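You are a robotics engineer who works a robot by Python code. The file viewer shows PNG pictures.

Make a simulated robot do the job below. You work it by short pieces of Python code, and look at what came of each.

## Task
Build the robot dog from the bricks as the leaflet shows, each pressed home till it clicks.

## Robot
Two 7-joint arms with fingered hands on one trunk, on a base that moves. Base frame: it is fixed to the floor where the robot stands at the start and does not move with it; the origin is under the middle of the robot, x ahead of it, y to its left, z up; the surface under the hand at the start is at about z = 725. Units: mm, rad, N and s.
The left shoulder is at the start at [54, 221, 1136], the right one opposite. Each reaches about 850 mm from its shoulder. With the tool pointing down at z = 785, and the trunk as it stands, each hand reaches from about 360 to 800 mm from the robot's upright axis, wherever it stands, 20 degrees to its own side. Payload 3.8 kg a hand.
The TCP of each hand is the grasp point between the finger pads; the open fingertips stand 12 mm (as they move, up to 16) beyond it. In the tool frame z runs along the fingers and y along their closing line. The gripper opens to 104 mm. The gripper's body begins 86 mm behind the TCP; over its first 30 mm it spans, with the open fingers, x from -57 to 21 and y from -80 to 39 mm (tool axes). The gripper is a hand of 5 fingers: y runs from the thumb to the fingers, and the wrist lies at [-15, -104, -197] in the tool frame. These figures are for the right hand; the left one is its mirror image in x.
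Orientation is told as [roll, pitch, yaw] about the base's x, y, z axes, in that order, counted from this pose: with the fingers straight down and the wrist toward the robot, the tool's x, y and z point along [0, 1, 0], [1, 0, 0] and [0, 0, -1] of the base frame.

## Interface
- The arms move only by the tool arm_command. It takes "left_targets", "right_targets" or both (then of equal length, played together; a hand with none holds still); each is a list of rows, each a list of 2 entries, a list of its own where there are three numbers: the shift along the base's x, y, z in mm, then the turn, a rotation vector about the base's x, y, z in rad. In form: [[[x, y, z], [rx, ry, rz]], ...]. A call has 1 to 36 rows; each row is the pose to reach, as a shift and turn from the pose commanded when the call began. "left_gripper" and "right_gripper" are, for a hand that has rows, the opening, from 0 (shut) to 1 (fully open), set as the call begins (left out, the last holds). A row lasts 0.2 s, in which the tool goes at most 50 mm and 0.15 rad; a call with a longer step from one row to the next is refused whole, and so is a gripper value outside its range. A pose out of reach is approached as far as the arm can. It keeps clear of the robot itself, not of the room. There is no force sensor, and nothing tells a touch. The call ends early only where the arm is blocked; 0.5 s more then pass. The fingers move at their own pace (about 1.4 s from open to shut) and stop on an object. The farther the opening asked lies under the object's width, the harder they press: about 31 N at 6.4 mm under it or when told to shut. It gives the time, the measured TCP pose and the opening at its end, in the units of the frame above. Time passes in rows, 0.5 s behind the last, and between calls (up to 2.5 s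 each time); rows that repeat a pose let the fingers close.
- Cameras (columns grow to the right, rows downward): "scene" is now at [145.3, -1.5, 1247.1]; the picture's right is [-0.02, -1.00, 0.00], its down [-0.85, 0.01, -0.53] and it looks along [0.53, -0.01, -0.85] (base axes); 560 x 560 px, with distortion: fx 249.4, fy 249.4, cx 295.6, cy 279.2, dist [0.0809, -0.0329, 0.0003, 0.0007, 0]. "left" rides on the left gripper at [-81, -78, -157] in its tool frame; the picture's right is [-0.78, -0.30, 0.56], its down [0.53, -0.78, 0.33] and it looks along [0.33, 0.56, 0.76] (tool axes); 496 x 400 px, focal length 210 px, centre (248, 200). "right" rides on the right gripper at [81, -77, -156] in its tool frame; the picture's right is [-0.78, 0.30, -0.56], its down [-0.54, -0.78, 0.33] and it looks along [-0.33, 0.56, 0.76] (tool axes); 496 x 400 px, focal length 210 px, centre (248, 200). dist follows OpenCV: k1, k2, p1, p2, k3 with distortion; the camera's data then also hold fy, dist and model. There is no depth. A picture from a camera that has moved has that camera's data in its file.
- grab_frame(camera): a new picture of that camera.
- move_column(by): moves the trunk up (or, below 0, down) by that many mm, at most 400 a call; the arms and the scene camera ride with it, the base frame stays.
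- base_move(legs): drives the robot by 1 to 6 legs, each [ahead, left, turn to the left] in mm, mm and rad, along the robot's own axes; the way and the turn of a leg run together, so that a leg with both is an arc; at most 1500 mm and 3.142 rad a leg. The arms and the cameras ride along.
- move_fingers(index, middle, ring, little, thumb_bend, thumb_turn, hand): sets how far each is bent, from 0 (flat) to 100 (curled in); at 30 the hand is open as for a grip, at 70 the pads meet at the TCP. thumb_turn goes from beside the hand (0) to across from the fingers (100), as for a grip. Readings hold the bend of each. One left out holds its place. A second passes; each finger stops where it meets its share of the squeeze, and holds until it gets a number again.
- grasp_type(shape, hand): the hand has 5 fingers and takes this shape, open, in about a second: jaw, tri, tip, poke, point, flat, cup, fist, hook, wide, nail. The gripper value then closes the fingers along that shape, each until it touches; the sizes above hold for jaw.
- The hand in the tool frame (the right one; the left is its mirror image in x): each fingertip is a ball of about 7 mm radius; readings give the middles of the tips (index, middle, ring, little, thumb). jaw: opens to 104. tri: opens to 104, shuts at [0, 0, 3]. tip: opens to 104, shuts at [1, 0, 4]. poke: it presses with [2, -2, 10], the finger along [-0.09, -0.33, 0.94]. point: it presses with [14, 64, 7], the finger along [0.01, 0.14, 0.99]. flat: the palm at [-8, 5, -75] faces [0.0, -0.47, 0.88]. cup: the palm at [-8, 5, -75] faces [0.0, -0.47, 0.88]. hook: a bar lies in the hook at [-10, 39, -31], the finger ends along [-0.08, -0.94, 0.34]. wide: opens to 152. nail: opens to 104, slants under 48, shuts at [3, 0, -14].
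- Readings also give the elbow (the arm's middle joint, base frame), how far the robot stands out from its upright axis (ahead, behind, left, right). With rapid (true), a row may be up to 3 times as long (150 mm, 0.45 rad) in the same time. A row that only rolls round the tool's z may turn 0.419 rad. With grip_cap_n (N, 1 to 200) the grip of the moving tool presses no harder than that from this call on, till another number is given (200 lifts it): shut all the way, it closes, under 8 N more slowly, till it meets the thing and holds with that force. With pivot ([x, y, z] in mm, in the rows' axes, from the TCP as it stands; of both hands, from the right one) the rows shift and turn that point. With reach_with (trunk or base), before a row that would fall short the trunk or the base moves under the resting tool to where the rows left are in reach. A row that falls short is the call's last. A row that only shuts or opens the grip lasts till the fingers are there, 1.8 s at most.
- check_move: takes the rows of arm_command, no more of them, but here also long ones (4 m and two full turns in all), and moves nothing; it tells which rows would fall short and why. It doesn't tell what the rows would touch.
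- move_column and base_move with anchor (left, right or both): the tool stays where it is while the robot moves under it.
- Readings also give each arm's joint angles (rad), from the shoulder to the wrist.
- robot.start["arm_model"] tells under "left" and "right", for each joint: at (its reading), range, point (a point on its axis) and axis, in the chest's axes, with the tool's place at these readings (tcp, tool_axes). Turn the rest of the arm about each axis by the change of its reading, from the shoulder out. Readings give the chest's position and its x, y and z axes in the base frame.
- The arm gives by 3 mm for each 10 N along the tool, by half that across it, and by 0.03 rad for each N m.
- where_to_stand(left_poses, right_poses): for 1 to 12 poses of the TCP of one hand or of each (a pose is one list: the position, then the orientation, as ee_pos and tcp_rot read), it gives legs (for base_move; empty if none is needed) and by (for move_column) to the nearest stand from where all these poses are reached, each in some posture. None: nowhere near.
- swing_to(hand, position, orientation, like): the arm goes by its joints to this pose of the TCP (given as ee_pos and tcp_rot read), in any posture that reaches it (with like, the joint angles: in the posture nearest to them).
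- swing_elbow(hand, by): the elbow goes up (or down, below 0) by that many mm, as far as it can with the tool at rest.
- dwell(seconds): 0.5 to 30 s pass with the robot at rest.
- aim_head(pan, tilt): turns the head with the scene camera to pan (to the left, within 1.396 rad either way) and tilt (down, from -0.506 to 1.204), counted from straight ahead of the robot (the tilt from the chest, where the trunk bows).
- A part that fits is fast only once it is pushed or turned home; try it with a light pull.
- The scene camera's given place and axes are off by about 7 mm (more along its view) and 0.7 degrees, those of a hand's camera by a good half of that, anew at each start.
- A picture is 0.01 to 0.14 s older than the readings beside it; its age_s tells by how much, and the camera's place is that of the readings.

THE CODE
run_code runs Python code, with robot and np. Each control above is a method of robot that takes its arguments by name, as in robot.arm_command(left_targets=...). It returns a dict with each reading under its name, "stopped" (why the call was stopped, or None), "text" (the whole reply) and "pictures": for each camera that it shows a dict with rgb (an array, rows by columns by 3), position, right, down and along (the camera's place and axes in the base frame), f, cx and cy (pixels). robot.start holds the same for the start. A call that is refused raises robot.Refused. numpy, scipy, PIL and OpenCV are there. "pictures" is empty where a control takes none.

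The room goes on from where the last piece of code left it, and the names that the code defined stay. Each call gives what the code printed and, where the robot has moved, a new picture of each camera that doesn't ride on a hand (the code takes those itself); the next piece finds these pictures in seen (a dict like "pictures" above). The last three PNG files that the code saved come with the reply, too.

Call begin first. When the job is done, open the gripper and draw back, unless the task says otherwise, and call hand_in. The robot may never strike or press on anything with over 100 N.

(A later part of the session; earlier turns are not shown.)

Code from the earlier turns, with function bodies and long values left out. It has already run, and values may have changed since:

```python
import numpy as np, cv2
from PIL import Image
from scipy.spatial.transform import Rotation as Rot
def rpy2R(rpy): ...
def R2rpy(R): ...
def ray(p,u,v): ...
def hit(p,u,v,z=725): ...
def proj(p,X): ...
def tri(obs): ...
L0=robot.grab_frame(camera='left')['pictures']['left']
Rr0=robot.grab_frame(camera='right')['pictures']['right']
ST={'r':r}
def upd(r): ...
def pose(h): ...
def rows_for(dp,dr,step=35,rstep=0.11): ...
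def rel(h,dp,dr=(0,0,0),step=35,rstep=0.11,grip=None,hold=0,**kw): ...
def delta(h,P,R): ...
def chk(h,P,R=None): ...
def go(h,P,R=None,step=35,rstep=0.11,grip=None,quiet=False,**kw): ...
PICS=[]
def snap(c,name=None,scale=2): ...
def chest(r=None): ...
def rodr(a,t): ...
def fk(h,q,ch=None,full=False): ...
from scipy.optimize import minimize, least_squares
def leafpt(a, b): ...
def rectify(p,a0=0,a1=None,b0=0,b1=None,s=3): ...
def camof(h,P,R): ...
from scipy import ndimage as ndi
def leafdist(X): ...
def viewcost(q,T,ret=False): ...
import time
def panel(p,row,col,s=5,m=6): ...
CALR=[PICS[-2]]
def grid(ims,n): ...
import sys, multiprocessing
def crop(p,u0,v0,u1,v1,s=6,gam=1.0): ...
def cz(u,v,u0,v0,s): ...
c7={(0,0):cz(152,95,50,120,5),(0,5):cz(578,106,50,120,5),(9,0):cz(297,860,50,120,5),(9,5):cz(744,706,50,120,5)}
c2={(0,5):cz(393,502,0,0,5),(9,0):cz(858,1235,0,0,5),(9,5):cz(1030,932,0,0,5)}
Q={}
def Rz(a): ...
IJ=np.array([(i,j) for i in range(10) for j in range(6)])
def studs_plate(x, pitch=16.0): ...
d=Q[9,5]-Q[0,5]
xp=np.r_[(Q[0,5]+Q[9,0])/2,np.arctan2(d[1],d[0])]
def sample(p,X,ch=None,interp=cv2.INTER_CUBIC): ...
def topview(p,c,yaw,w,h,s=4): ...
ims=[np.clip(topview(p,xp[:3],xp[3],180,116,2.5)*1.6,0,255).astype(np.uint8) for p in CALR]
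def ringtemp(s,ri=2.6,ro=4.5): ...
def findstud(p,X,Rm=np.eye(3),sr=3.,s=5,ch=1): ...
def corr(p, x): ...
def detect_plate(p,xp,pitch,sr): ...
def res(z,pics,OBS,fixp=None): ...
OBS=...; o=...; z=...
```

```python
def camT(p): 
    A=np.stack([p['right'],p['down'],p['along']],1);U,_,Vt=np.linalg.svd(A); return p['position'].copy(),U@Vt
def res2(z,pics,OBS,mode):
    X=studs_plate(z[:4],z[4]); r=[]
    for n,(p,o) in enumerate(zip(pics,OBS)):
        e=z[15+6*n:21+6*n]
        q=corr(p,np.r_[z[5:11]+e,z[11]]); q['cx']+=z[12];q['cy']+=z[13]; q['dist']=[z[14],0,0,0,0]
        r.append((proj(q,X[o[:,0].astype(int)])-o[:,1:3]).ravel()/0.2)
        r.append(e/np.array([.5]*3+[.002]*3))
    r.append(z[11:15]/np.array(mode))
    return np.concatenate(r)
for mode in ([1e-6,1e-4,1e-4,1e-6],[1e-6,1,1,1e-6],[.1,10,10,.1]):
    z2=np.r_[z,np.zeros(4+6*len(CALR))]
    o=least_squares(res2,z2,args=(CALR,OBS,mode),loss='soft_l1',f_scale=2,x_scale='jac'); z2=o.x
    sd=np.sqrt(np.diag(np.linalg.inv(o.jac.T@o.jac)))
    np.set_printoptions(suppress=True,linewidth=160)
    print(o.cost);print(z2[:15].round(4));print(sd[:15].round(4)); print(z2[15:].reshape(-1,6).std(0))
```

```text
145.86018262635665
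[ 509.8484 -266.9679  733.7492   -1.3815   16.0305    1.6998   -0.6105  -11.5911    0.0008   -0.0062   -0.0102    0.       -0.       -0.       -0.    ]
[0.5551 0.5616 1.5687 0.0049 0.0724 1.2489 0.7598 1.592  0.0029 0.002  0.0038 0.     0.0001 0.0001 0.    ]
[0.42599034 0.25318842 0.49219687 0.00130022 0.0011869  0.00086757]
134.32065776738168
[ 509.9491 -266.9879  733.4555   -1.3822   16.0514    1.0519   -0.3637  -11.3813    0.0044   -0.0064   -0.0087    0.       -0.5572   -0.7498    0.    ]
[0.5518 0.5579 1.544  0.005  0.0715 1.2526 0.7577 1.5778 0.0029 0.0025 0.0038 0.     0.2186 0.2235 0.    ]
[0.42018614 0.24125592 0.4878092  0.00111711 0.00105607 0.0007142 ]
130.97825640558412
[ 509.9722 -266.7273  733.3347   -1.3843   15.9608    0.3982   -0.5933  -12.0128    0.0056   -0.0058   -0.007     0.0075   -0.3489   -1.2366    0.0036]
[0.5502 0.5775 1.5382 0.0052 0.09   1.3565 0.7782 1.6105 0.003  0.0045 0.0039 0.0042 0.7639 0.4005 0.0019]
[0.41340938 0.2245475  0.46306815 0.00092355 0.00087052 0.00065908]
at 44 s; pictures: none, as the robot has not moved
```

```python
def calib(pics,OBS,zinit,fixplate=None):
    def f(z):
        xp_=z[:4] if fixplate is None else fixplate
        X=studs_plate(xp_,16.); r=[]
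        for n,(p,o) in enumerate(zip(pics,OBS)):
            e=z[10+6*n:16+6*n]
            q=corr(p,z[4:10]+e); q['cx']=247.5;q['cy']=199.5
            r.append((proj(q,X[o[:,0].astype(int)])-o[:,1:3]).ravel()/0.25)
            r.append(e/np.array([.5]*3+[.0015]*3))
        r.append((z[:4]-zinit[:4])*1e-3)
        return np.concatenate(r)
    o=least_squares(f,np.r_[zinit,np.zeros(6*len(pics))],loss='soft_l1',f_scale=2,x_scale='jac')
    print(o.cost,o.x[:10].round(4),np.sqrt(np.diag(np.linalg.inv(o.jac.T@o.jac)))[:10].round(4))
    return o.x
zc=calib(CALR,OBS,np.r_[z[:4],z[5:11]])
MOUNT={'right':zc[4:10].copy(),'left':np.zeros(6)}
PLATE=zc[:4].copy()
def cal(p):
    q=corr(p,MOUNT[p['cam']]); q['cx']=247.5;q['cy']=199.5; return q
CR=[corr(cal(p),zc[10+6*n:16+6*n]) for n,p in enumerate(CALR)]

G={'H':19.2,'hs':4.5,'ro':4.7,'gap':0.2}
class Brick:
    def __init__(s,name,nx,ny,kind='box',H=None):
        s.name=name;s.nx=nx;s.ny=ny;s.kind=kind;s._H=H; s.t=np.zeros(3); s.R=np.eye(3)
    @property
    def H(s): return s._H or G['H']
    def studs(s):
        L=np.array([((i-(s.nx-1)/2)*16,(j-(s.ny-1)/2)*16,s.H+G['hs']) for i in range(s.nx) for j in range(s.ny)])
        return L[L[:,0]<0] if s.kind=='slope' else L
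    def planes(s):
        a=s.nx*8-G['gap']/2;b=s.ny*8-G['gap']/2
        pl=[(1,0,0,a),(-1,0,0,a),(0,1,0,b),(0,-1,0,b),(0,0,1,s.H),(0,0,-1,0)]
        if s.kind=='slope':
            n=np.array([s.H-G.get('lip',4),0,a]);n=n/np.linalg.norm(n); pl.append((*n,n[2]*s.H))
        if s.kind=='round':
            pl=[(np.cos(t),np.sin(t),0,a) for t in np.arange(16)*np.pi/8]+pl[4:]
        return np.array(pl,float)
    def segs(s,camL=None):
        a=s.nx*8-G['gap']/2;b=s.ny*8-G['gap']/2;H=s.H
        if s.kind=='round':
            ts=np.arange(17)*np.pi/8; S=[]
            for zz in(0,H): S+=[((a*np.cos(t0),a*np.sin(t0),zz),(a*np.cos(t1),a*np.sin(t1),zz)) for t0,t1 in zip(ts[:-1],ts[1:])]
            t=np.arctan2(camL[1],camL[0]); dt=np.arccos(a/np.hypot(*camL[:2]))
            for tt in(t+dt,t-dt): S.append(((a*np.cos(tt),a*np.sin(tt),0),(a*np.cos(tt),a*np.sin(tt),H)))
            return np.array(S)
        prof=[(-a,0),(a,0),(a,H),(-a,H)] if s.kind=='box' else [(-a,0),(a,0),(a,G.get('lip',4)),(0,H),(-a,H)]
        S=[]
        for k,(x,zz) in enumerate(prof):
            x2,z2_=prof[(k+1)%len(prof)]
            S+=[((x,-b,zz),(x,b,zz)),((x,-b,zz),(x2,-b,z2_)),((x,b,zz),(x2,b,z2_))]
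        return np.array(S,float)
    def edgepts(s,cam,ds=2.,mg=1.5):
        P=[];T=[];E=[]
        for k,(A,B) in enumerate(s.segs(s.R.T@(cam-s.t))):
            L=np.linalg.norm(B-A); n=max(1,int((L-2*mg)/ds)+1)
            u=np.linspace(mg,L-mg,n)/L if n>1 else np.array([.5])
            P.append(A+u[:,None]*(B-A));T.append(np.tile((B-A)/L,(n,1)));E+= [k]*n
        return np.vstack(P),np.vstack(T),np.array(E)
    def occl(s,X,cam,eps=0.15,studpad=0.):
        X=(X-s.t)@s.R; D=s.R.T@(cam-s.t)-X; D/=np.linalg.norm(D,axis=1,keepdims=True)
        pl=s.planes(); num=pl[:,3]-eps-X@pl[:,:3].T; den=D@pl[:,:3].T
        den=np.where(abs(den)<1e-9,1e-9,den); t=num/den
        t1=np.where(den>0,t,np.inf).min(1); t0=np.where(den<0,t,-np.inf).max(1)
        oc=(t1>np.maximum(t0,0))
        S=s.studs(); dz=np.where(abs(D[:,2])<1e-6,1e-6,D[:,2])
        ta=(s.H-X[:,2])/dz; tb=(s.H+G['hs']+studpad-X[:,2])/dz
        lo=np.maximum(np.minimum(ta,tb),0); hi=np.maximum(ta,tb)
        d=S[None,:,:2]-X[:,None,:2]; tc=(d*D[:,None,:2]).sum(2)/np.maximum((D[:,:2]**2).sum(1),1e-9)[:,None]
        tc=np.clip(tc,lo[:,None],np.maximum(hi,lo)[:,None]); dist=np.linalg.norm(d-tc[...,None]*D[:,None,:2],axis=2)
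        return oc|((dist<G['ro']+studpad).any(1)&(hi>lo+0.2))
    def W(s,L): return L@s.R.T+s.t
def edgesearch(p,uv,nrm,sr=3.,minG=6):
    if 'lin' not in p: p['lin']=(255*(p['rgb']/255.)**1.0).astype(np.float32)
    ss=np.arange(-sr-1.5,sr+1.51,.25); tg=np.c_[-nrm[:,1],nrm[:,0]]; prof=0
    for o in(-1,0,1):
        q=(uv[:,None]+ss[None,:,None]*nrm[:,None]+o*tg[:,None]).astype(np.float32)
        prof=prof+cv2.remap(p['lin'],q[...,0],q[...,1],cv2.INTER_CUBIC,borderMode=cv2.BORDER_REPLICATE)/3
    g=np.linalg.norm(ndi.gaussian_filter1d(prof,2.,axis=1,order=1,mode='nearest')*4,axis=2)
    pk=np.zeros_like(g,bool); pk[:,1:-1]=(g[:,1:-1]>=g[:,:-2])&(g[:,1:-1]>g[:,2:])
    sc=np.where(pk&(abs(ss)<=sr),g*np.exp(-.5*(ss/(sr*.8))**2),0); k=np.clip(sc.argmax(1),1,len(ss)-2); n=np.arange(len(k))
    den=g[n,k-1]-2*g[n,k]+g[n,k+1]; d=ss[k]+.25*.5*(g[n,k-1]-g[n,k+1])/np.where(den<0,den,-1e9)
    gg=np.where(sc.max(1)>0,g[n,k],0)
    return d,np.clip((gg-minG)/15,0,1)
def inmask(p,uv):
    h,w=p['rgb'].shape[:2]
    ok=(uv[:,0]>3)&(uv[:,0]<w-4)&(uv[:,1]>3)&(uv[:,1]<h-4)
    if p.get('mask') is not None:
        ok&=p['mask'][np.clip(uv[:,1].round().astype(int),0,h-1),np.clip(uv[:,0].round().astype(int),0,w-1)]==0
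    return ok
def measure(b,p,sr,others=(),studs=True,edges=True):
    cam=p['position']; out={'L':np.zeros((0,3)),'n':np.zeros((0,2)),'uv':np.zeros((0,2)),'w':np.zeros(0),'e':np.zeros(0)}
    if edges:
        L,T,E=b.edgepts(cam); X=b.W(L); uv=proj(p,X)
        ok=~b.occl(X,cam,studpad=0.7)&inmask(p,uv)
        for o in others:
            if o is not b: ok&=~o.occl(X,cam,studpad=0.7)
        if ok.any():
            L,T,X,uv,E=L[ok],T[ok],X[ok],uv[ok],E[ok]
            tg=proj(p,X+T@b.R.T)-uv; ln=np.linalg.norm(tg,axis=1,keepdims=True); tg/=ln; n=np.c_[-tg[:,1],tg[:,0]]
            d,w=edgesearch(p,uv,n,sr); w=w*np.sqrt(np.clip(ln[:,0],0,1))
            k=w>0.05; out={'L':L[k],'n':n[k],'uv':(uv+d[:,None]*n)[k],'w':w[k]/0.6,'e':E[k]}
    if studs:
        L=b.studs(); X=b.W(L); uv=proj(p,X); ok=inmask(p,uv)
        v=cam-X; ok&=(v@b.R[:,2])/np.linalg.norm(v,axis=1)>0.4
        for dd in ((4,0,0),(-4,0,0),(0,4,0),(0,-4,0)):
            Xd=b.W(L+dd); ok&=inmask(p,proj(p,Xd))
            for o in others:
                if o is not b: ok&=~o.occl(Xd,cam)
        for l,x in zip(L[ok],X[ok]):
            f=findstud(p,x,b.R,sr=min(4,sr*1.0+.3),ch=None)
            if f is not None and f[1]>0.1:
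                w=min(1,f[1]/0.3)/0.35
                out={'L':np.vstack([out['L'],l,l]),'n':np.vstack([out['n'],np.eye(2)]),'uv':np.vstack([out['uv'],f[0],f[0]]),'w':np.r_[out['w'],w,w],'e':np.r_[out['e'],-1,-1]}
    return out
def mres(m,p,t,R): return ((proj(p,m['L']@R.T+t)-m['uv'])*m['n']).sum(1)*m['w']
def rl(r,c=1.5): return np.sign(r)*c*np.sqrt(np.log1p((r/c)**2))
def fitbrick(b,pics,sig=(10,10,.3,.001,.001,.5),srs=(4,3,2,1.5),others=(),prior=None,verbose=True,**kw):
    t0,R0_=prior or (b.t.copy(),b.R.copy()); sig=np.array(sig,float)
    x=np.r_[b.t-t0,Rot.from_matrix(b.R@R0_.T).as_rotvec()]
    for sr in srs:
        M=[measure(b,p,sr,others,**kw) for p in pics]
        def f(x):
            R=Rot.from_rotvec(x[3:]).as_matrix()@R0_
            return np.concatenate([rl(mres(m,p,t0+x[:3],R),max(1.2,sr*.8)) for m,p in zip(M,pics)]+[x/sig])
        o=least_squares(f,x,x_scale=[1,1,1,.03,.03,.03],max_nfev=15); x=o.x
        b.t=t0+x[:3]; b.R=Rot.from_rotvec(x[3:]).as_matrix()@R0_
    b.sd=np.sqrt(np.diag(np.linalg.inv(o.jac.T@o.jac))); b.M=M
    rr=np.concatenate([mres(m,p,b.t,b.R)/m['w'] for m,p in zip(M,pics)]); b.q=(len(rr),np.median(abs(rr)) if len(rr) else 9)
    if verbose: print(b.name,b.t.round(2),Rot.from_matrix(b.R).as_euler('xyz').round(3),'sd',b.sd[:3].round(2),b.sd[3:].round(3),'n,med',b.q[0],round(b.q[1],2))
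def overlay(p,bs,c=None,half=45,s=8,gam=0.7,others=(),draw=True):
    c=proj(p,bs[0].W(np.array([0,0,bs[0].H/2]))) if c is None else c
    u0,v0=int(c[0]-half),int(c[1]-half)
    im=cv2.warpAffine((255*(p['rgb']/255.)**gam).astype(np.uint8),np.array([[s,0,-(u0-.5)*s-.5],[0,s,-(v0-.5)*s-.5]],float),(int(2*half*s),int(2*half*s)),flags=cv2.INTER_CUBIC)
    for b in (bs if draw else []):
        L,T,E=b.edgepts(p['position'],ds=1.5,mg=0); th=np.arange(12)*np.pi/6
        L=np.vstack([L]+[st+np.c_[np.cos(th)*G['ro'],np.sin(th)*G['ro'],0*th] for st in b.studs()]+[b.studs()])
        X=b.W(L); ok=np.ones(len(X),bool)
        for o in list(bs)+list(others): ok&=~o.occl(X,p['position'])
        for u,v in proj(p,X[ok]):
            cv2.circle(im,(int(((u-u0+.5)*s-.5)*4),int(((v-v0+.5)*s-.5)*4)),4,(0,255,255),-1,cv2.LINE_AA,2)
    return im
def save(im,n='a'): Image.fromarray(np.clip(im,0,255).astype(np.uint8)).save(n+'.png')
a=hit(CR[0],165/2.5,155/2.5,744);b_=hit(CR[0],367/2.5,272/2.5,744);c_=hit(CR[0],391/2.5,243/2.5,744);print(a,b_,c_)
red6a=Brick('red6a',6,2); red6a.t=(a+c_)/2-[0,0,19.2]; red6a.R=Rz(np.arctan2(*(b_-a)[1::-1]))
fitbrick(red6a,CR,sig=(10,10,5,.001,.001,.5))
save(grid([overlay(p,[red6a],half=60,s=4) for p in CR[:9]],3))
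```

```text
94.73220584865494 [ 510.0012 -267.0116  733.5988   -1.3821    1.0385   -0.4348  -10.6455    0.0033   -0.0068   -0.009 ] [0.5373 0.5231 1.4896 0.005  1.1583 0.7177 1.1788 0.0029 0.002  0.0038]
[542.58830935 -59.00680297 744.        ] [ 574.95472324 -145.57785598  744.        ] [ 601.58261846 -137.90911855  744.        ]
red6a [573.72 -95.87 722.5 ] [ 0.001 -0.001 -1.244] sd [0.06 0.06 0.08] [0.001 0.001 0.001] n,med 1910 0.19
at 44 s; pictures: a.png
```

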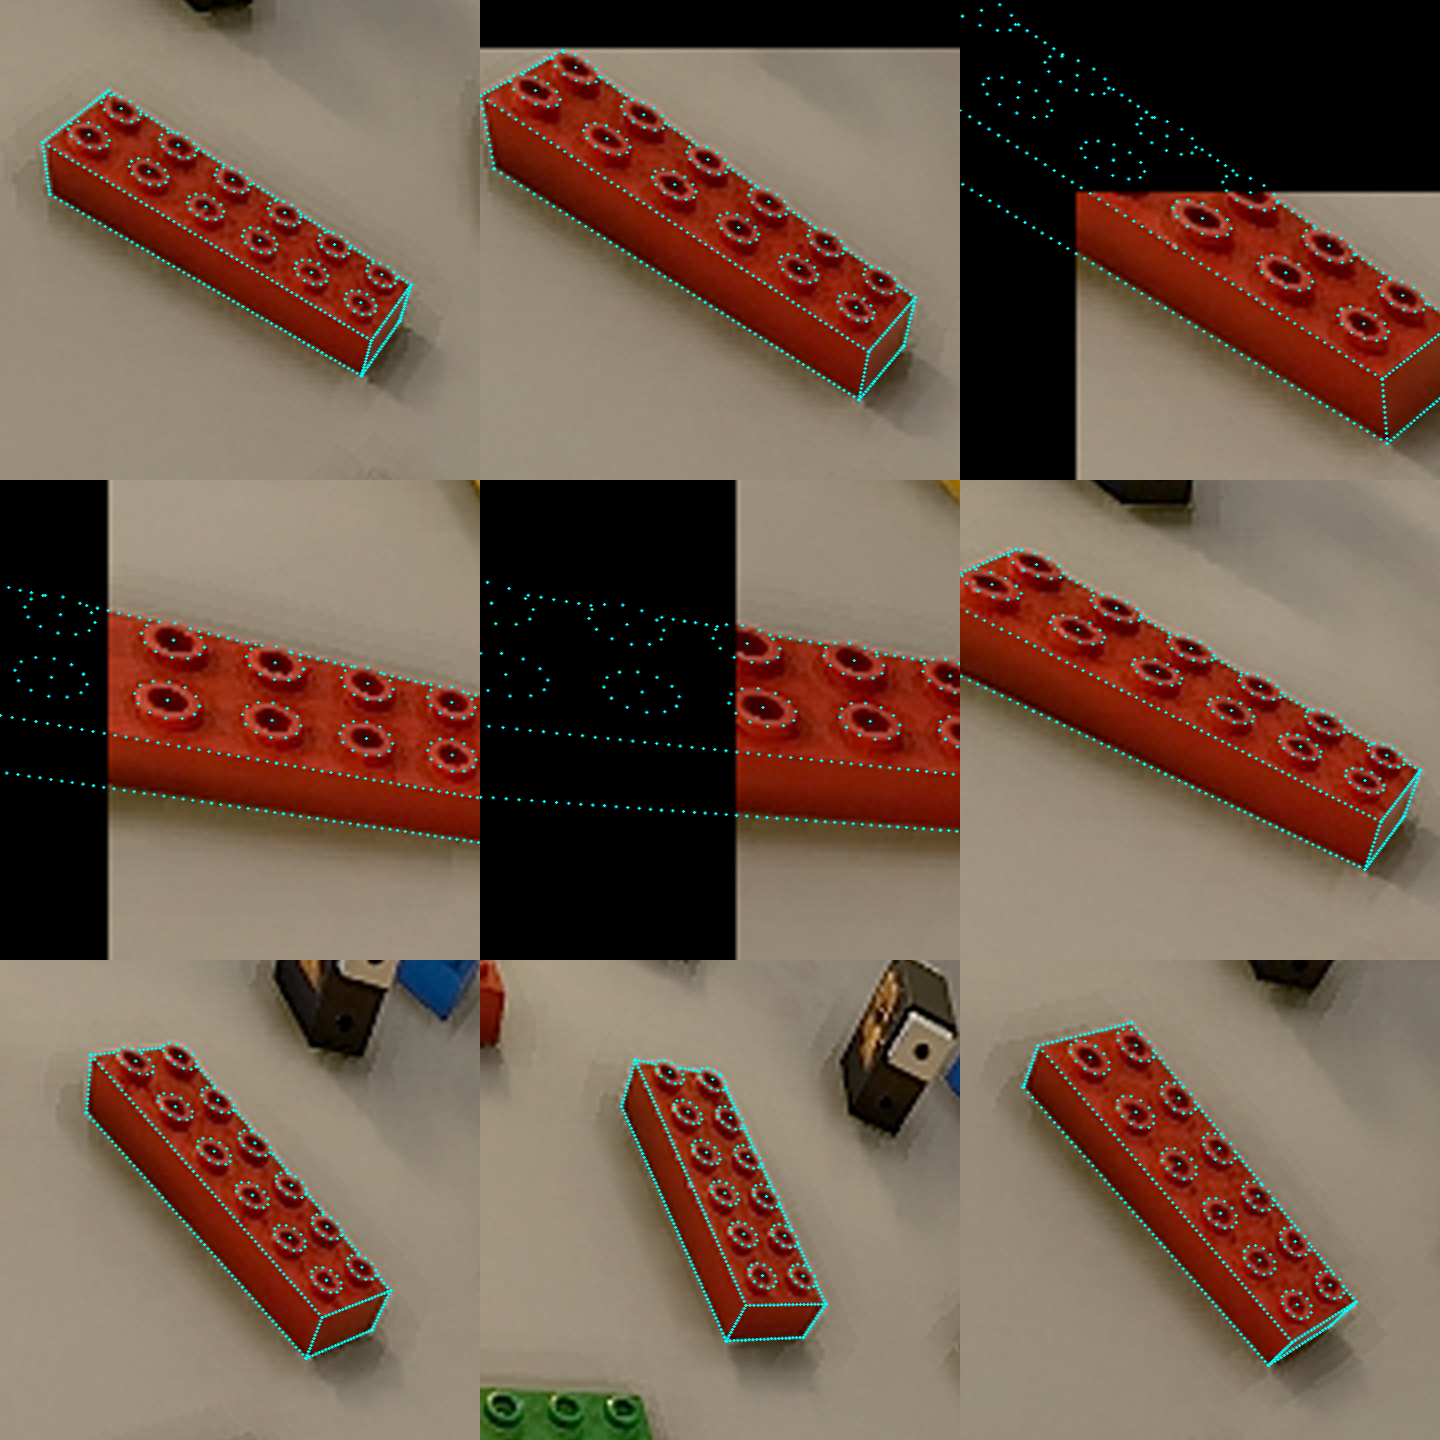

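```python
go('right',[400,-470,900],rpy2R([0,0,0]))
print(ST['r']['stands out'])
go('left',[400,100,880],rpy2R([0,0,-0.3]))
upd(robot.grasp_type(shape='tri',hand='left'))
go('left',[440,-100,850],rpy2R([0,0,-0.3]),grip=0.33)
CALL=[]
poses=[([480,-160,790],[0,0,-0.3]),([520,-170,790],[0,0,-0.6]),([580,-190,800],[0,0,-1.0]),([610,-250,790],[0,0,-1.38]),([520,-200,850],[0.25,0,-0.5]),([480,-160,800],[-0.3,0,-0.3]),([500,-180,800],[0,-0.35,-0.2]),([450,-200,800],[0,0,0.1]),([480,-150,880],[0,0,-0.3])]
for P,e in poses:
    t=chk('left',P,rpy2R(e))
    if not t.startswith('every'): print(P,e,t); continue
    go('left',P,rpy2R(e),quiet=True)
    upd(robot.dwell(seconds=0.6))
    CALL.append(snap('left'))
    print(ST['r']['left_ee_pos'],ST['r']['left_tcp_rot'],ST['r']['left_elbow'],ST['r']['chest position'])
save(grid([p['rgb'] for p in CALL],3))
```

```text
right at [400.2, -469.1, 899.3] [0.004, -0.004, 0.005] err [-0.2 -0.9  0.7] [-0.004  0.004 -0.005] w 46.5
[464.0, 316.0, 520.0, 544.0]
left at [399.0, 98.2, 878.3] [0.008, 0.0, -0.297] err [1.  1.8 1.7] [-0.008  0.002 -0.003] w 0.0
left at [440.3, -101.6, 851.0] [-0.004, -0.001, -0.305] err [-0.3  1.6 -1. ] [ 0.004 -0.     0.005] w 35.2
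[479.1, -158.3, 791.4] [0.002, -0.001, -0.298] [253.2, 183.6, 926.9] [13.2, 1.6, 1142.1]
[523.1, -168.2, 789.4] [-0.006, -0.002, -0.596] [281.2, 186.9, 952.8] [13.3, 1.5, 1141.9]
left at [577.1, -192.1, 799.4] [0.01, 0.007, -1.009] err [2.9 2.1 0.6] [-0.011  0.005  0.009] w 35.1
[577.6, -192.6, 799.2] [0.007, 0.003, -1.008] [318.9, 149.9, 1031.5] [13.3, 1.5, 1141.8]
[610, -250, 790] [0, 0, -1.38] left hand would fall short: row 2, 3, 4 (row 2: joint 2 at its end (1 is at the shoulder); short by 9.0 mm and 0.052 rad; the last pose is in reach with the trunk moved by -150.0 mm; with reach_with the robot looks for a place from which the rows are in reach)
left fingertips at the last pose, as now bent (base frame): [[606.0, -274.0, 786.0], [624.0, -271.0, 786.0], [634.0, -237.0, 845.0], [645.0, -234.0, 852.0], [605.0, -224.0, 787.0]]
[521.8, -199.3, 850.0] [0.247, -0.002, -0.494] [326.7, 137.1, 1064.9] [13.4, 1.6, 1141.8]
[479.2, -160.2, 800.4] [-0.296, 0.004, -0.308] [312.5, 255.7, 999.1] [13.3, 1.5, 1142.1]
[498.5, -178.9, 798.1] [-0.005, -0.354, -0.201] [308.6, 194.2, 992.3] [13.4, 1.5, 1141.6]
[450.5, -199.9, 801.2] [0.005, 0.002, 0.102] [299.6, 126.6, 1001.0] [14.9, 0.4, 1141.1]
[480.7, -150.8, 879.4] [0.001, -0.005, -0.295] [335.2, 221.2, 1049.8] [15.0, 0.4, 1141.0]
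at 67 s; pictures: scene, a.png
```

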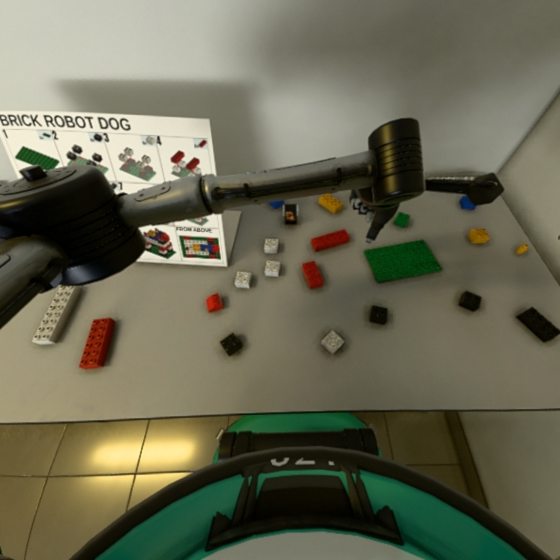

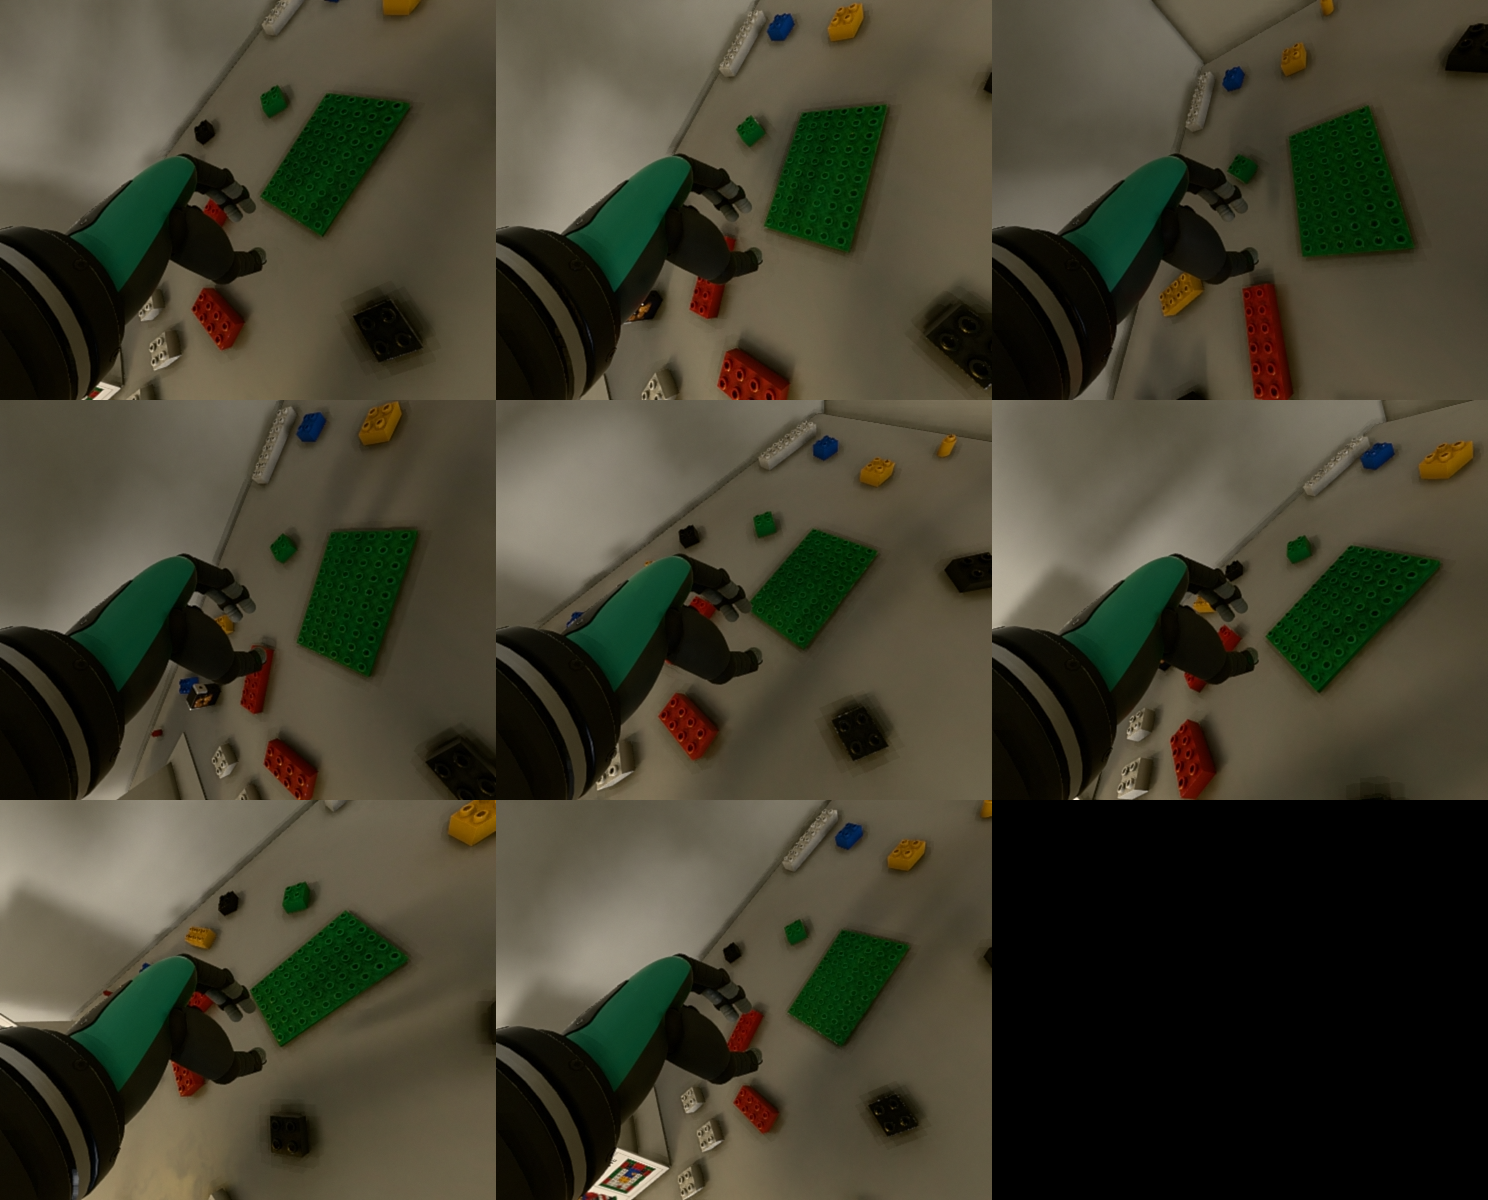

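```python
go('left',[430,150,900],rpy2R([0,0,-0.2]),quiet=True)
OL=[detect_plate(cal(p),PLATE,16,6) for p in CALL]; print([len(o) for o in OL])
zl=calib(CALL,OL,np.r_[PLATE,np.zeros(6)],fixplate=PLATE); MOUNT['left']=zl[4:10].copy()
OL=[detect_plate(corr(cal(p),zl[10+6*n:16+6*n]),PLATE,16,2) for n,p in enumerate(CALL)]; print([len(o) for o in OL])
zl2=calib(CALL,OL,np.r_[PLATE,MOUNT['left']])
zl=calib(CALL,OL,np.r_[PLATE,MOUNT['left']],fixplate=PLATE); MOUNT['left']=zl[4:10].copy()
CL=[corr(cal(p),zl[10+6*n:16+6*n]) for n,p in enumerate(CALL)]
MR=np.zeros((400,496),np.uint8)
cv2.fillPoly(MR,[np.array([(496,240),(420,243),(385,205),(350,180),(312,160),(262,172),(236,205),(240,228),(258,232),(252,258),(220,258),(220,285),(270,302),(322,278),(358,320),(368,400),(496,400)])],1)
ML=MR[:,::-1].copy(); ML=np.roll(ML,-5,0)|ML; ML[-8:,:130]=1
for p in CR: p['mask']=MR
for p in CL: p['mask']=ML
def showmask(p):
    im=p['rgb'].copy(); e=cv2.morphologyEx(p['mask'],cv2.MORPH_GRADIENT,np.ones((2,2),np.uint8)); im[e>0]=(255,0,255); return im
save(cv2.resize(np.hstack([showmask(CL[0]),showmask(CR[0])]),None,fx=1.5,fy=1.5))
```

```text
[10, 20, 7, 17, 7, 32, 27, 10]
3002.9857357884157 [ 510.0012 -267.0116  733.5988   -1.3821   -8.1706   -7.1418    3.3508   -0.0281    0.0289    0.0035] [1000.     1000.     1000.     1000.        0.9762    1.1599    0.6618    0.0037    0.0039    0.0028]
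[0, 12, 20, 7, 0, 23, 22, 0]
Traceback (most recent call last):
  File "code18", line 6, in <module>
    zl2=calib(CALL,OL,np.r_[PLATE,MOUNT['left']])
  File "code16", line 13, in calib
    o=least_squares(f,np.r_[zinit,np.zeros(6*len(pics))],loss='soft_l1',f_scale=2,x_scale='jac')
  File "code16", line 9, in f
    r.append((proj(q,X[o[:,0].astype(int)])-o[:,1:3]).ravel()/0.25)
                       ~^^^^^
IndexError: too many indices for array: array is 1-dimensional, but 2 were indexed
at 70 s; pictures: scene
```

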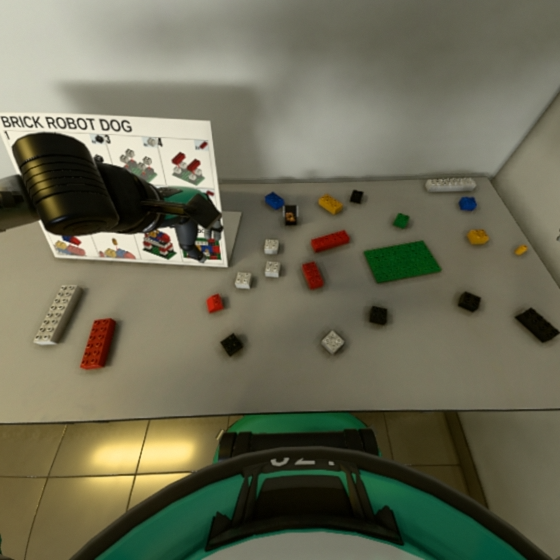

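```python
MOUNT['left']=np.zeros(6)
ims=[]
for p in CALL:
    im=np.clip(topview(cal(p),PLATE[:3],PLATE[3],190,126,3.4)*2.2,0,255).astype(np.uint8)
    for i,j in IJ: cv2.circle(im,(int((95+(i-4.5)*16)*3.4),int((63-(j-2.5)*16)*3.4)),2,(255,0,255),-1)
    ims.append(im)
save(grid(ims,2))
```

```text
at 70 s; pictures: a.png
```

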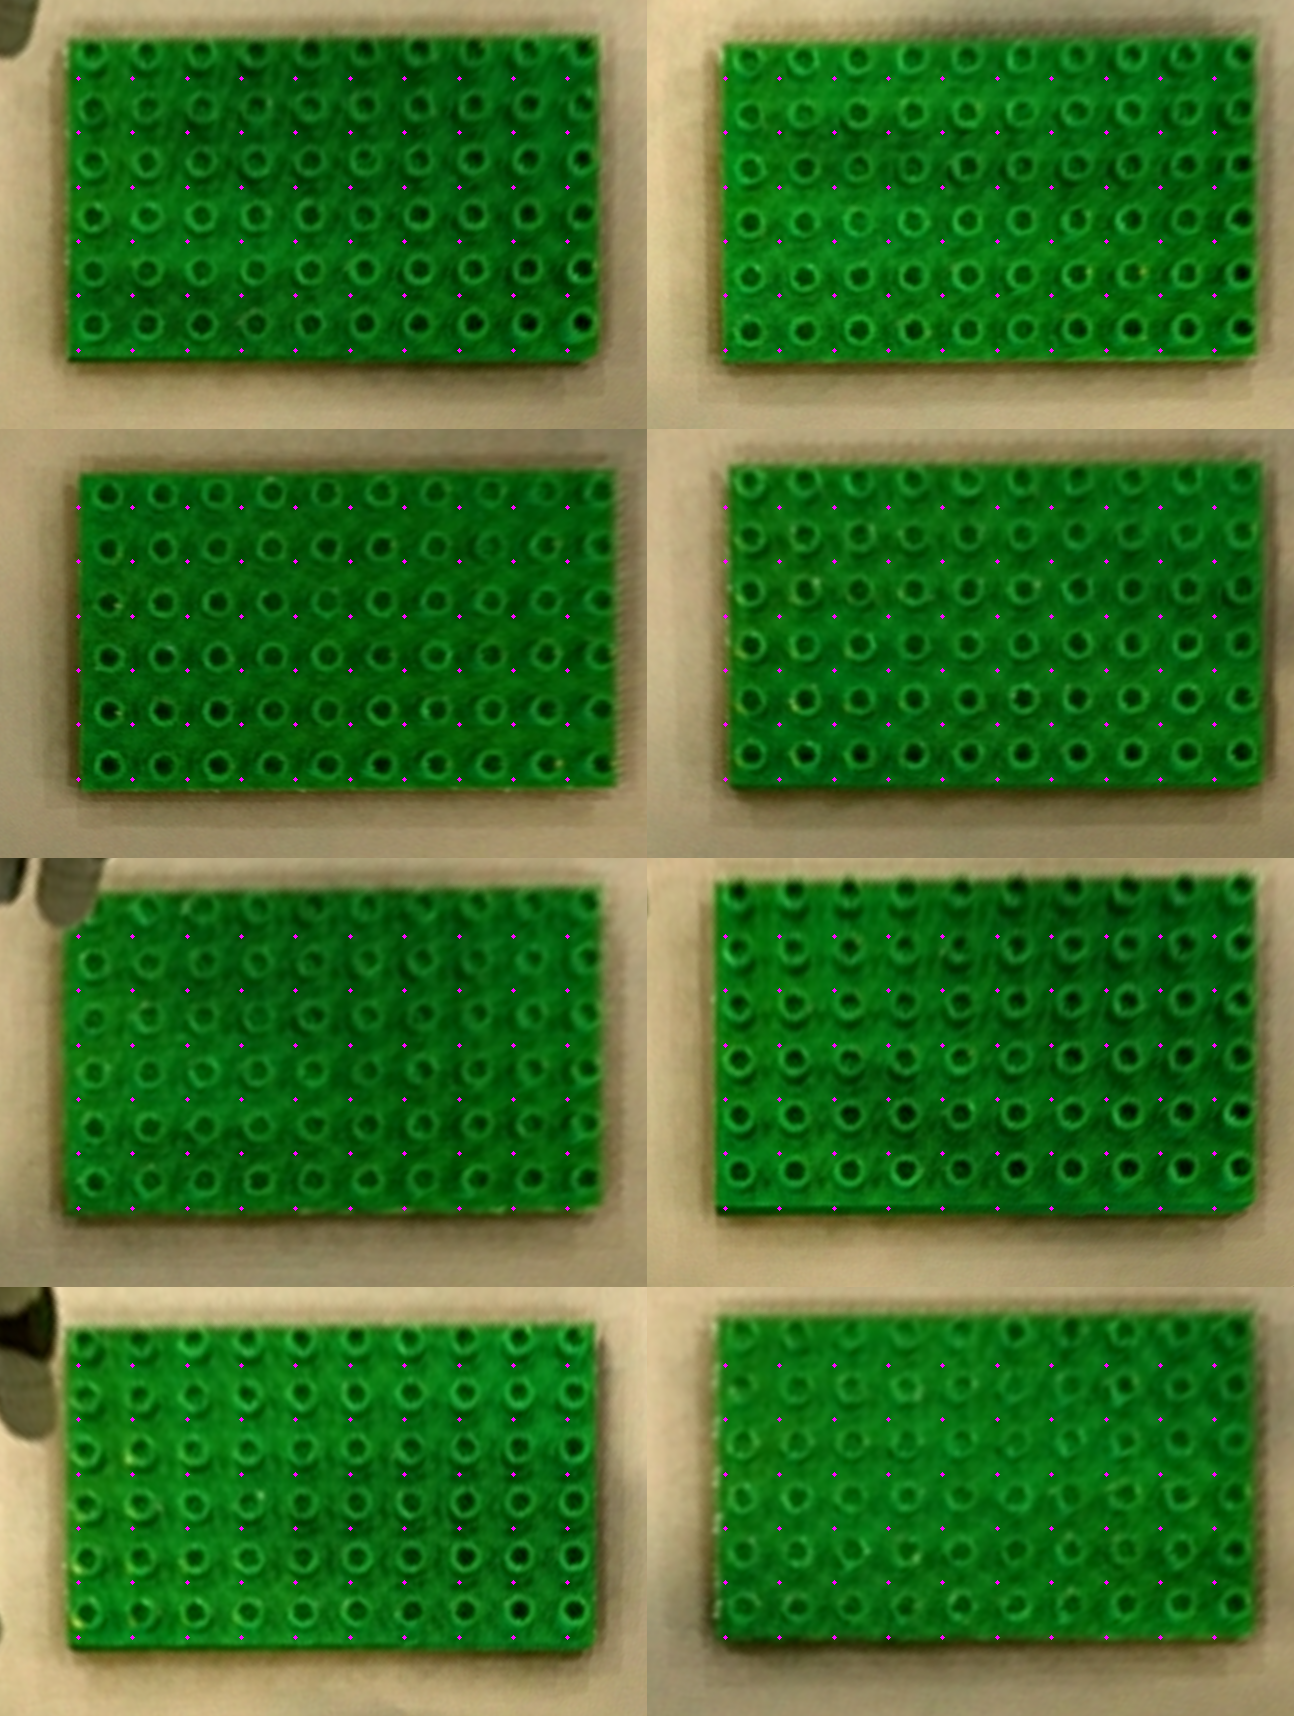

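```python
offs=[(14,26),(24,20),(29,15),(25,26),(15,29),(13,38),(8,27),(15,33)]
OL=[]
for p,(a,b) in zip(CALL,offs):
    x=PLATE.copy(); x[:3]+=Rz(PLATE[3])@np.array([a,b,0])/3.4
    OL.append(detect_plate(cal(p),x,16,3.5))
print([len(o) for o in OL])
zl=calib(CALL,OL,np.r_[PLATE,np.zeros(6)],fixplate=PLATE); MOUNT['left']=zl[4:10].copy()
OL=[detect_plate(corr(cal(p),zl[10+6*n:16+6*n]),PLATE,16,2) for n,p in enumerate(CALL)]; print([len(o) for o in OL])
zl2=calib(CALL,OL,np.r_[PLATE,MOUNT['left']])
zl=calib(CALL,OL,np.r_[PLATE,MOUNT['left']],fixplate=PLATE); MOUNT['left']=zl[4:10].copy()
CL=[corr(cal(p),zl[10+6*n:16+6*n]) for n,p in enumerate(CALL)]
MR=np.zeros((400,496),np.uint8)
cv2.fillPoly(MR,[np.array([(496,240),(420,243),(385,205),(350,180),(312,160),(262,172),(236,205),(240,228),(258,232),(252,258),(220,258),(220,285),(270,302),(322,278),(358,320),(368,400),(496,400)])],1)
ML=MR[:,::-1].copy(); ML=np.roll(ML,-10,0)|ML; ML[-12:,:130]=1
for p in CR: p['mask']=MR
for p in CL: p['mask']=ML
def showmask(p):
    im=p['rgb'].copy(); e=cv2.morphologyEx(p['mask'],cv2.MORPH_GRADIENT,np.ones((2,2),np.uint8)); im[e>0]=(255,0,255)
    h=p['cam'];P=np.array(p['st'][h+'_ee_pos']);R=rpy2R(p['st'][h+'_tcp_rot'])
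    im=cv2.resize(im,None,fx=3,fy=3,interpolation=cv2.INTER_CUBIC)
    for t in np.array(p['st'][h+'_fingertips'])[[0,1,4]]:
        X=P+R@t; u,v=proj(p,X); cv2.circle(im,(int(u*3+1),int(v*3+1)),int(3*7*210/((X-p['position'])@p['along'])),(0,255,255),1)
    return im[400:1000,450:1050]
save(np.hstack([showmask(CL[0]),showmask(CR[0])])*1.5)
```

```text
[59, 60, 60, 58, 59, 46, 59, 59]
105.12525718495851 [ 510.0012 -267.0116  733.5988   -1.3821    0.3943    5.5412   -3.8496   -0.0069    0.0102    0.0071] [1000.     1000.     1000.     1000.        0.3283    0.323     0.2466    0.001     0.0011    0.0007]
[60, 60, 60, 60, 59, 60, 60, 58]
104.94620486830898 [ 510.2485 -268.3835  735.3366   -1.3824    0.0809    3.7043   -5.077    -0.0071    0.0101    0.0074] [0.7655 0.7102 1.3435 0.0053 1.1827 0.8721 1.1987 0.0031 0.0023 0.0039]
107.67578198911852 [ 510.0012 -267.0116  733.5988   -1.3821    0.4188    5.4766   -3.871    -0.0072    0.01      0.0072] [1000.     1000.     1000.     1000.        0.3223    0.3135    0.2446    0.001     0.0011    0.0007]
at 70 s; pictures: a.png
```

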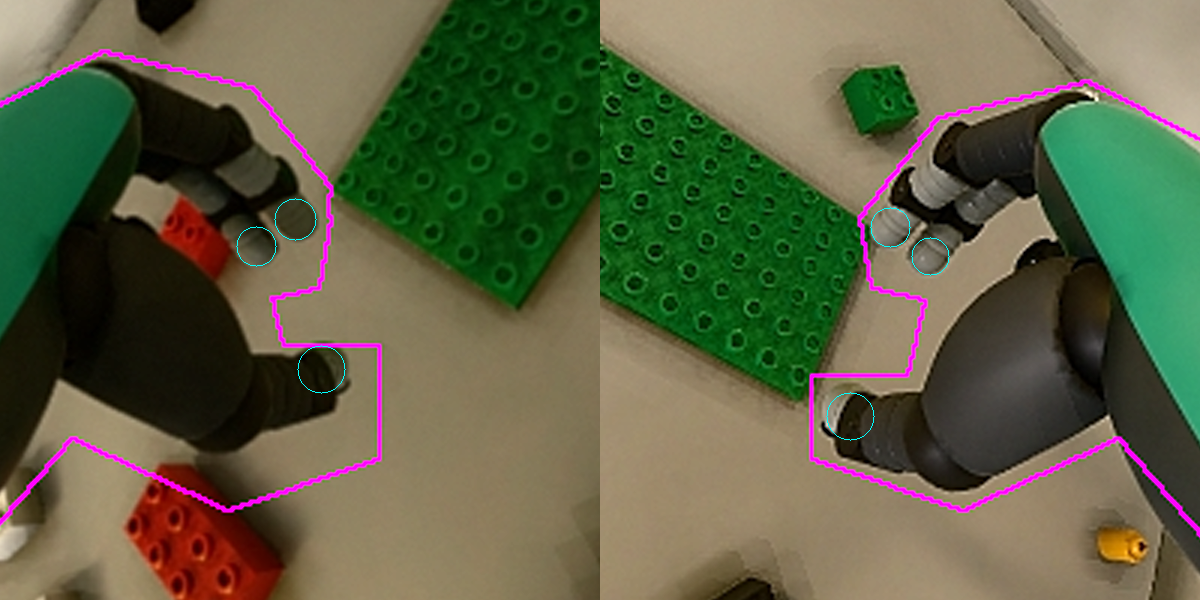

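```python
pics=CALR+CALL; obs=OBS+OL
def fj(z):
    X=studs_plate(z[:4],16.); r=[]
    for n,(p,o) in enumerate(zip(pics,obs)):
        e=z[16+6*n:22+6*n]; m=z[4:10] if p['cam']=='right' else z[10:16]
        q=corr(p,m+e); q['cx']=247.5;q['cy']=199.5
        r.append((proj(q,X[o[:,0].astype(int)])-o[:,1:3]).ravel()/0.25)
        r.append(e/np.array([.5]*3+[.0015]*3))
    r.append([(z[2]-735.9)/1.0]); r.append(z[4:16]/np.array([3,3,6,.008,.008,.008]*2))
    return np.concatenate(r)
o=least_squares(fj,np.r_[PLATE,MOUNT['right'],MOUNT['left'],np.zeros(6*len(pics))],loss='soft_l1',f_scale=2,x_scale='jac')
zj=o.x; print(zj[:16].round(4)); print(np.sqrt(np.diag(np.linalg.inv(o.jac.T@o.jac)))[:16].round(4))
PLATE=zj[:4].copy(); MOUNT={'right':zj[4:10].copy(),'left':zj[10:16].copy()}
CC=[]
for n,p in enumerate(pics):
    q=corr(cal(p),zj[16+6*n:22+6*n]); q['mask']=MR if p['cam']=='right' else ML; CC.append(q)
fitbrick(red6a,CC,sig=(10,10,5,.001,.001,.5))
plate=Brick('plate',10,6,H=6.4); plate.R=Rz(PLATE[3]); plate.t=PLATE[:3]-[0,0,10.9]
TZ=red6a.t[2]
S2=dict(seen['scene'])
# scene camera correction from plate corners/red brick
def fitcam(p,bs,sig=(.5,.5,.5,.002,.002,.002),srs=(3,2,1.5),others=(),verbose=False,**kw):
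    x=np.zeros(6); sig=np.array(sig)
    for sr in srs:
        q=corr(p,x); M=[measure(b,q,sr,others,**kw) for b in bs]
        def f(x):
            q=corr(p,x); return np.concatenate([rl(mres(m,q,b.t,b.R),max(1.2,sr*.8)) for m,b in zip(M,bs)]+[x/sig])
        o=least_squares(f,x,x_scale=[1,1,1,.005,.005,.005],max_nfev=15); x=o.x
    q=corr(p,x); q['M']=M; q['dx']=x
    rr=np.concatenate([mres(m,q,b.t,b.R)/m['w'] for m,b in zip(M,bs)]); q['q']=(len(rr),np.median(abs(rr)) if len(rr) else 9)
    if verbose: print('cam corr',x[:3].round(2),x[3:].round(4),q['q'])
    return q
S2c=fitcam(S2,[plate,red6a],sig=(5,5,8,.01,.01,.01),srs=(6,4,3,2),studs=False,verbose=True)
im=np.clip(topview(S2c,np.array([520,-20,TZ+14]),-np.pi/2,1300,720,1.15)*1.3,0,255).astype(np.uint8)
for x in range(200,900,100):
    v=int((880-x)*1.15); cv2.line(im,(0,v),(20,v),(0,255,255)); cv2.putText(im,str(x),(22,v),0,.4,(0,255,255))
for y in range(-600,700,100):
    u=int((630-y)*1.15); cv2.line(im,(u,0),(u,20),(0,255,255)); cv2.putText(im,str(y),(u,30),0,.4,(0,255,255))
save(im)
```

```text
[ 510.0339 -267.5088  735.0309   -1.382     2.1696   -0.6243  -11.548     0.0034   -0.0068   -0.009    -0.059     4.5397   -4.9428   -0.0072    0.0098
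    0.0071]
[0.4172 0.4167 0.7231 0.003  0.6385 0.5169 0.67   0.0019 0.0014 0.0023 0.6587 0.5822 0.6755 0.0019 0.0016 0.0023]
red6a [573.68 -96.45 723.97] [ 0.002 -0.002 -1.245] sd [0.06 0.06 0.08] [0.001 0.001 0.001] n,med 2272 0.2
cam corr [ 4.8  -9.38  8.68] [-0.0202 -0.01    0.0065] (512, np.float64(0.4215352980324871))
at 70 s; pictures: a.png
```

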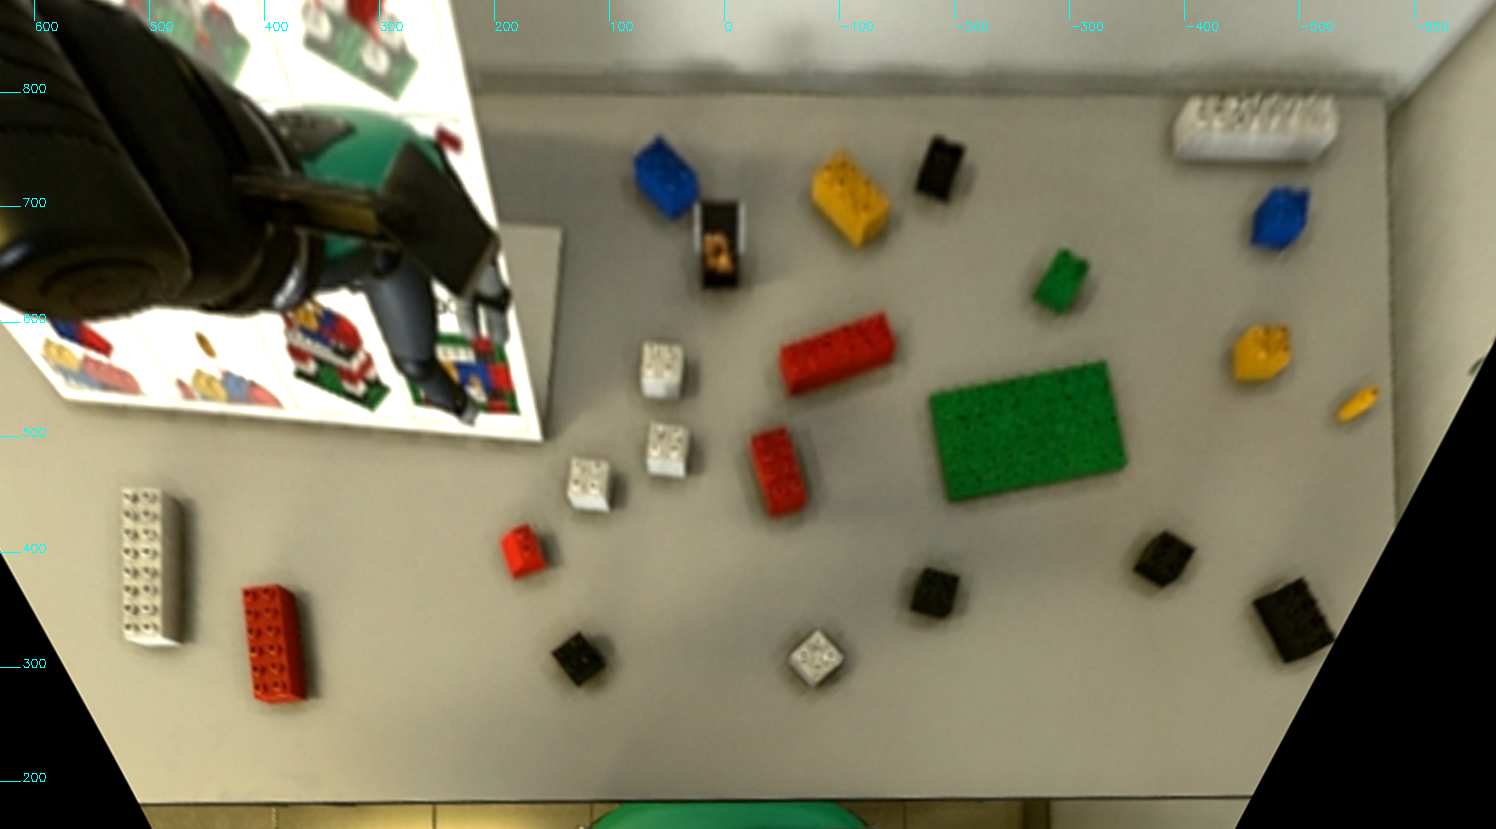

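```python
TZ=724.0
B={}
def mk(name,nx,ny,x,y,yaw,kind='box'):
    b=Brick(name,nx,ny,kind); b.t=np.array([x,y,TZ],float); b.R=Rz(yaw); B[name]=b; return b
B['red6a']=red6a
mk('blackA',2,2,365,-183,-0.2);mk('blackB',2,2,394,-382,0.8);mk('blackC',2,2,307,126,0.65);mk('blackD',2,2,734,-187,-0.2)
mk('whiteA',2,2,309,-80,0.8);mk('whiteB',2,2,490,49,0);mk('whiteC',2,2,558,54,0);mk('whiteD',2,2,460,117,-0.05)
mk('red6b',6,2,321,393,0.1);mk('white8a',8,2,389,498,0);mk('white8b',8,2,769,-461,1.57);mk('black4',4,2,341,-495,0.55)
mk('blue3',3,2,725,52,0.7);mk('yellow2',2,2,574,-467,0.1);mk('red4',4,2,470,-46,0.25);mk('blue2',2,2,691,-483,0.3)
mk('slope',2,2,402,175,1.85,'slope');mk('yround',1,1,529,-551,0,'round')
mk('yellow4',4,2,706,-110,0.7);mk('green2',2,2,635,-293,-0.4)
X,e=tri([(cal({**Rr0,'cam':'right'}),30,18),(CC[7],757-496,808-800),(CC[14],157,733-400)]); print(X,e)
mk('rround',1,1,X[0],X[1],0,'round')
def visible(b,p):
    X=b.W(np.array([[sx*b.nx*8,sy*b.ny*8,10] for sx in(-1,1) for sy in(-1,1)])); return inmask(p,proj(p,X)).all()
def score(b,pics):
    s=0
    for p in pics:
        m=measure(b,p,1.5); r=mres(m,p,b.t,b.R)/m['w']; s+=(m['w']*np.exp(-.5*(r/.5)**2)).sum()
    return s
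def msfit(b,pics,dyaws=(-.4,0,.4),sig=(10,10,.5,.001,.001,.5),srs=(6,4,3,2,1.5)):
    t0,R0_=b.t.copy(),b.R.copy();best=None
    for dy in dyaws:
        b.t=t0.copy();b.R=Rz(dy)@R0_
        fitbrick(b,pics,sig,srs,verbose=False); s=score(b,pics)
        if best is None or s>best[0]: best=(s,b.t.copy(),b.R.copy(),b.q,b.sd)
    _,b.t,b.R,b.q,b.sd=best
    print(b.name,len(pics),b.t.round(1),round(yawof(b),3),'score',round(best[0]),b.q[0],round(b.q[1],2))
def yawof(b): return np.arctan2(b.R[1,0],b.R[0,0])
extra=[{**cal({**L0,'cam':'left'}),'mask':ML},{**cal({**Rr0,'cam':'right'}),'mask':MR},{**cal(PICS[14]),'mask':ML}]
print(PICS[14]['cam'])
ims=[]
t0=time.time()
for n,b in B.items():
    ps=[p for p in CC+extra if visible(b,p)]
    ps=sorted(ps,key=lambda p:np.linalg.norm(p['position']-b.t))[:4]
    if not ps: print(n,'unseen'); continue
    msfit(b,ps,dyaws=(-.4,0,.4) if b.nx==2 else (0,))
    im=overlay(ps[0],[b],half=35,s=4); cv2.putText(im,n,(5,20),0,.6,(255,255,255)); ims.append(im)
print(time.time()-t0)
save(grid(ims,5))
```

```text
[777.13563638 240.37716299 732.71601127] [array([-0.1,  0. ]), array([-0.3,  0.3]), array([-0.4, -0.1])]
left
red6a 4 [573.7 -96.4 723.9] -1.247 score 1051 801 0.19
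blackA 4 [ 362.3 -180.3  722.9] -0.272 score 354 424 0.44
blackB 4 [ 391.6 -383.3  723.4] 1.013 score 579 463 0.2
blackC unseen
blackD 4 [ 739.5 -189.8  723.7] -0.359 score 333 344 0.25
whiteA unseen
whiteB 4 [489.3  50.1 723.9] -0.13 score 393 466 0.49
whiteC 4 [559.2  55.5 724.6] -0.103 score 373 428 0.32
whiteD 2 [458.5 119.  726.2] -0.123 score 275 247 0.19
red6b 1 [319.9 393.1 723.5] 0.113 score 227 206 0.23
white8a unseen
white8b 4 [ 775.6 -469.8  723.9] 1.565 score 700 825 0.21
black4 1 [ 335.4 -497.   723.9] 0.476 score 153 145 0.14
blue3 4 [730.2  51.2 723.9] 0.76 score 372 466 0.23
yellow2 4 [ 575.3 -473.2  723.9] 0.037 score 433 386 0.28
red4 3 [469.5 -44.4 724. ] 0.281 score 416 483 0.38
blue2 4 [ 695.1 -491.8  723.7] -0.148 score 289 328 0.25
slope 2 [401.  179.3 725.1] 1.909 score 218 241 0.4
yround 4 [ 529.3 -557.6  724. ] 0.027 score 136 128 0.18
yellow4 4 [ 711.9 -110.6  723.8] 0.728 score 654 649 0.25
green2 4 [ 639.3 -296.   723.4] -0.524 score 421 410 0.21
rround 4 [776.1 238.8 723.6] 0.139 score 39 61 0.31
16.17334246635437
at 70 s; pictures: a.png
```

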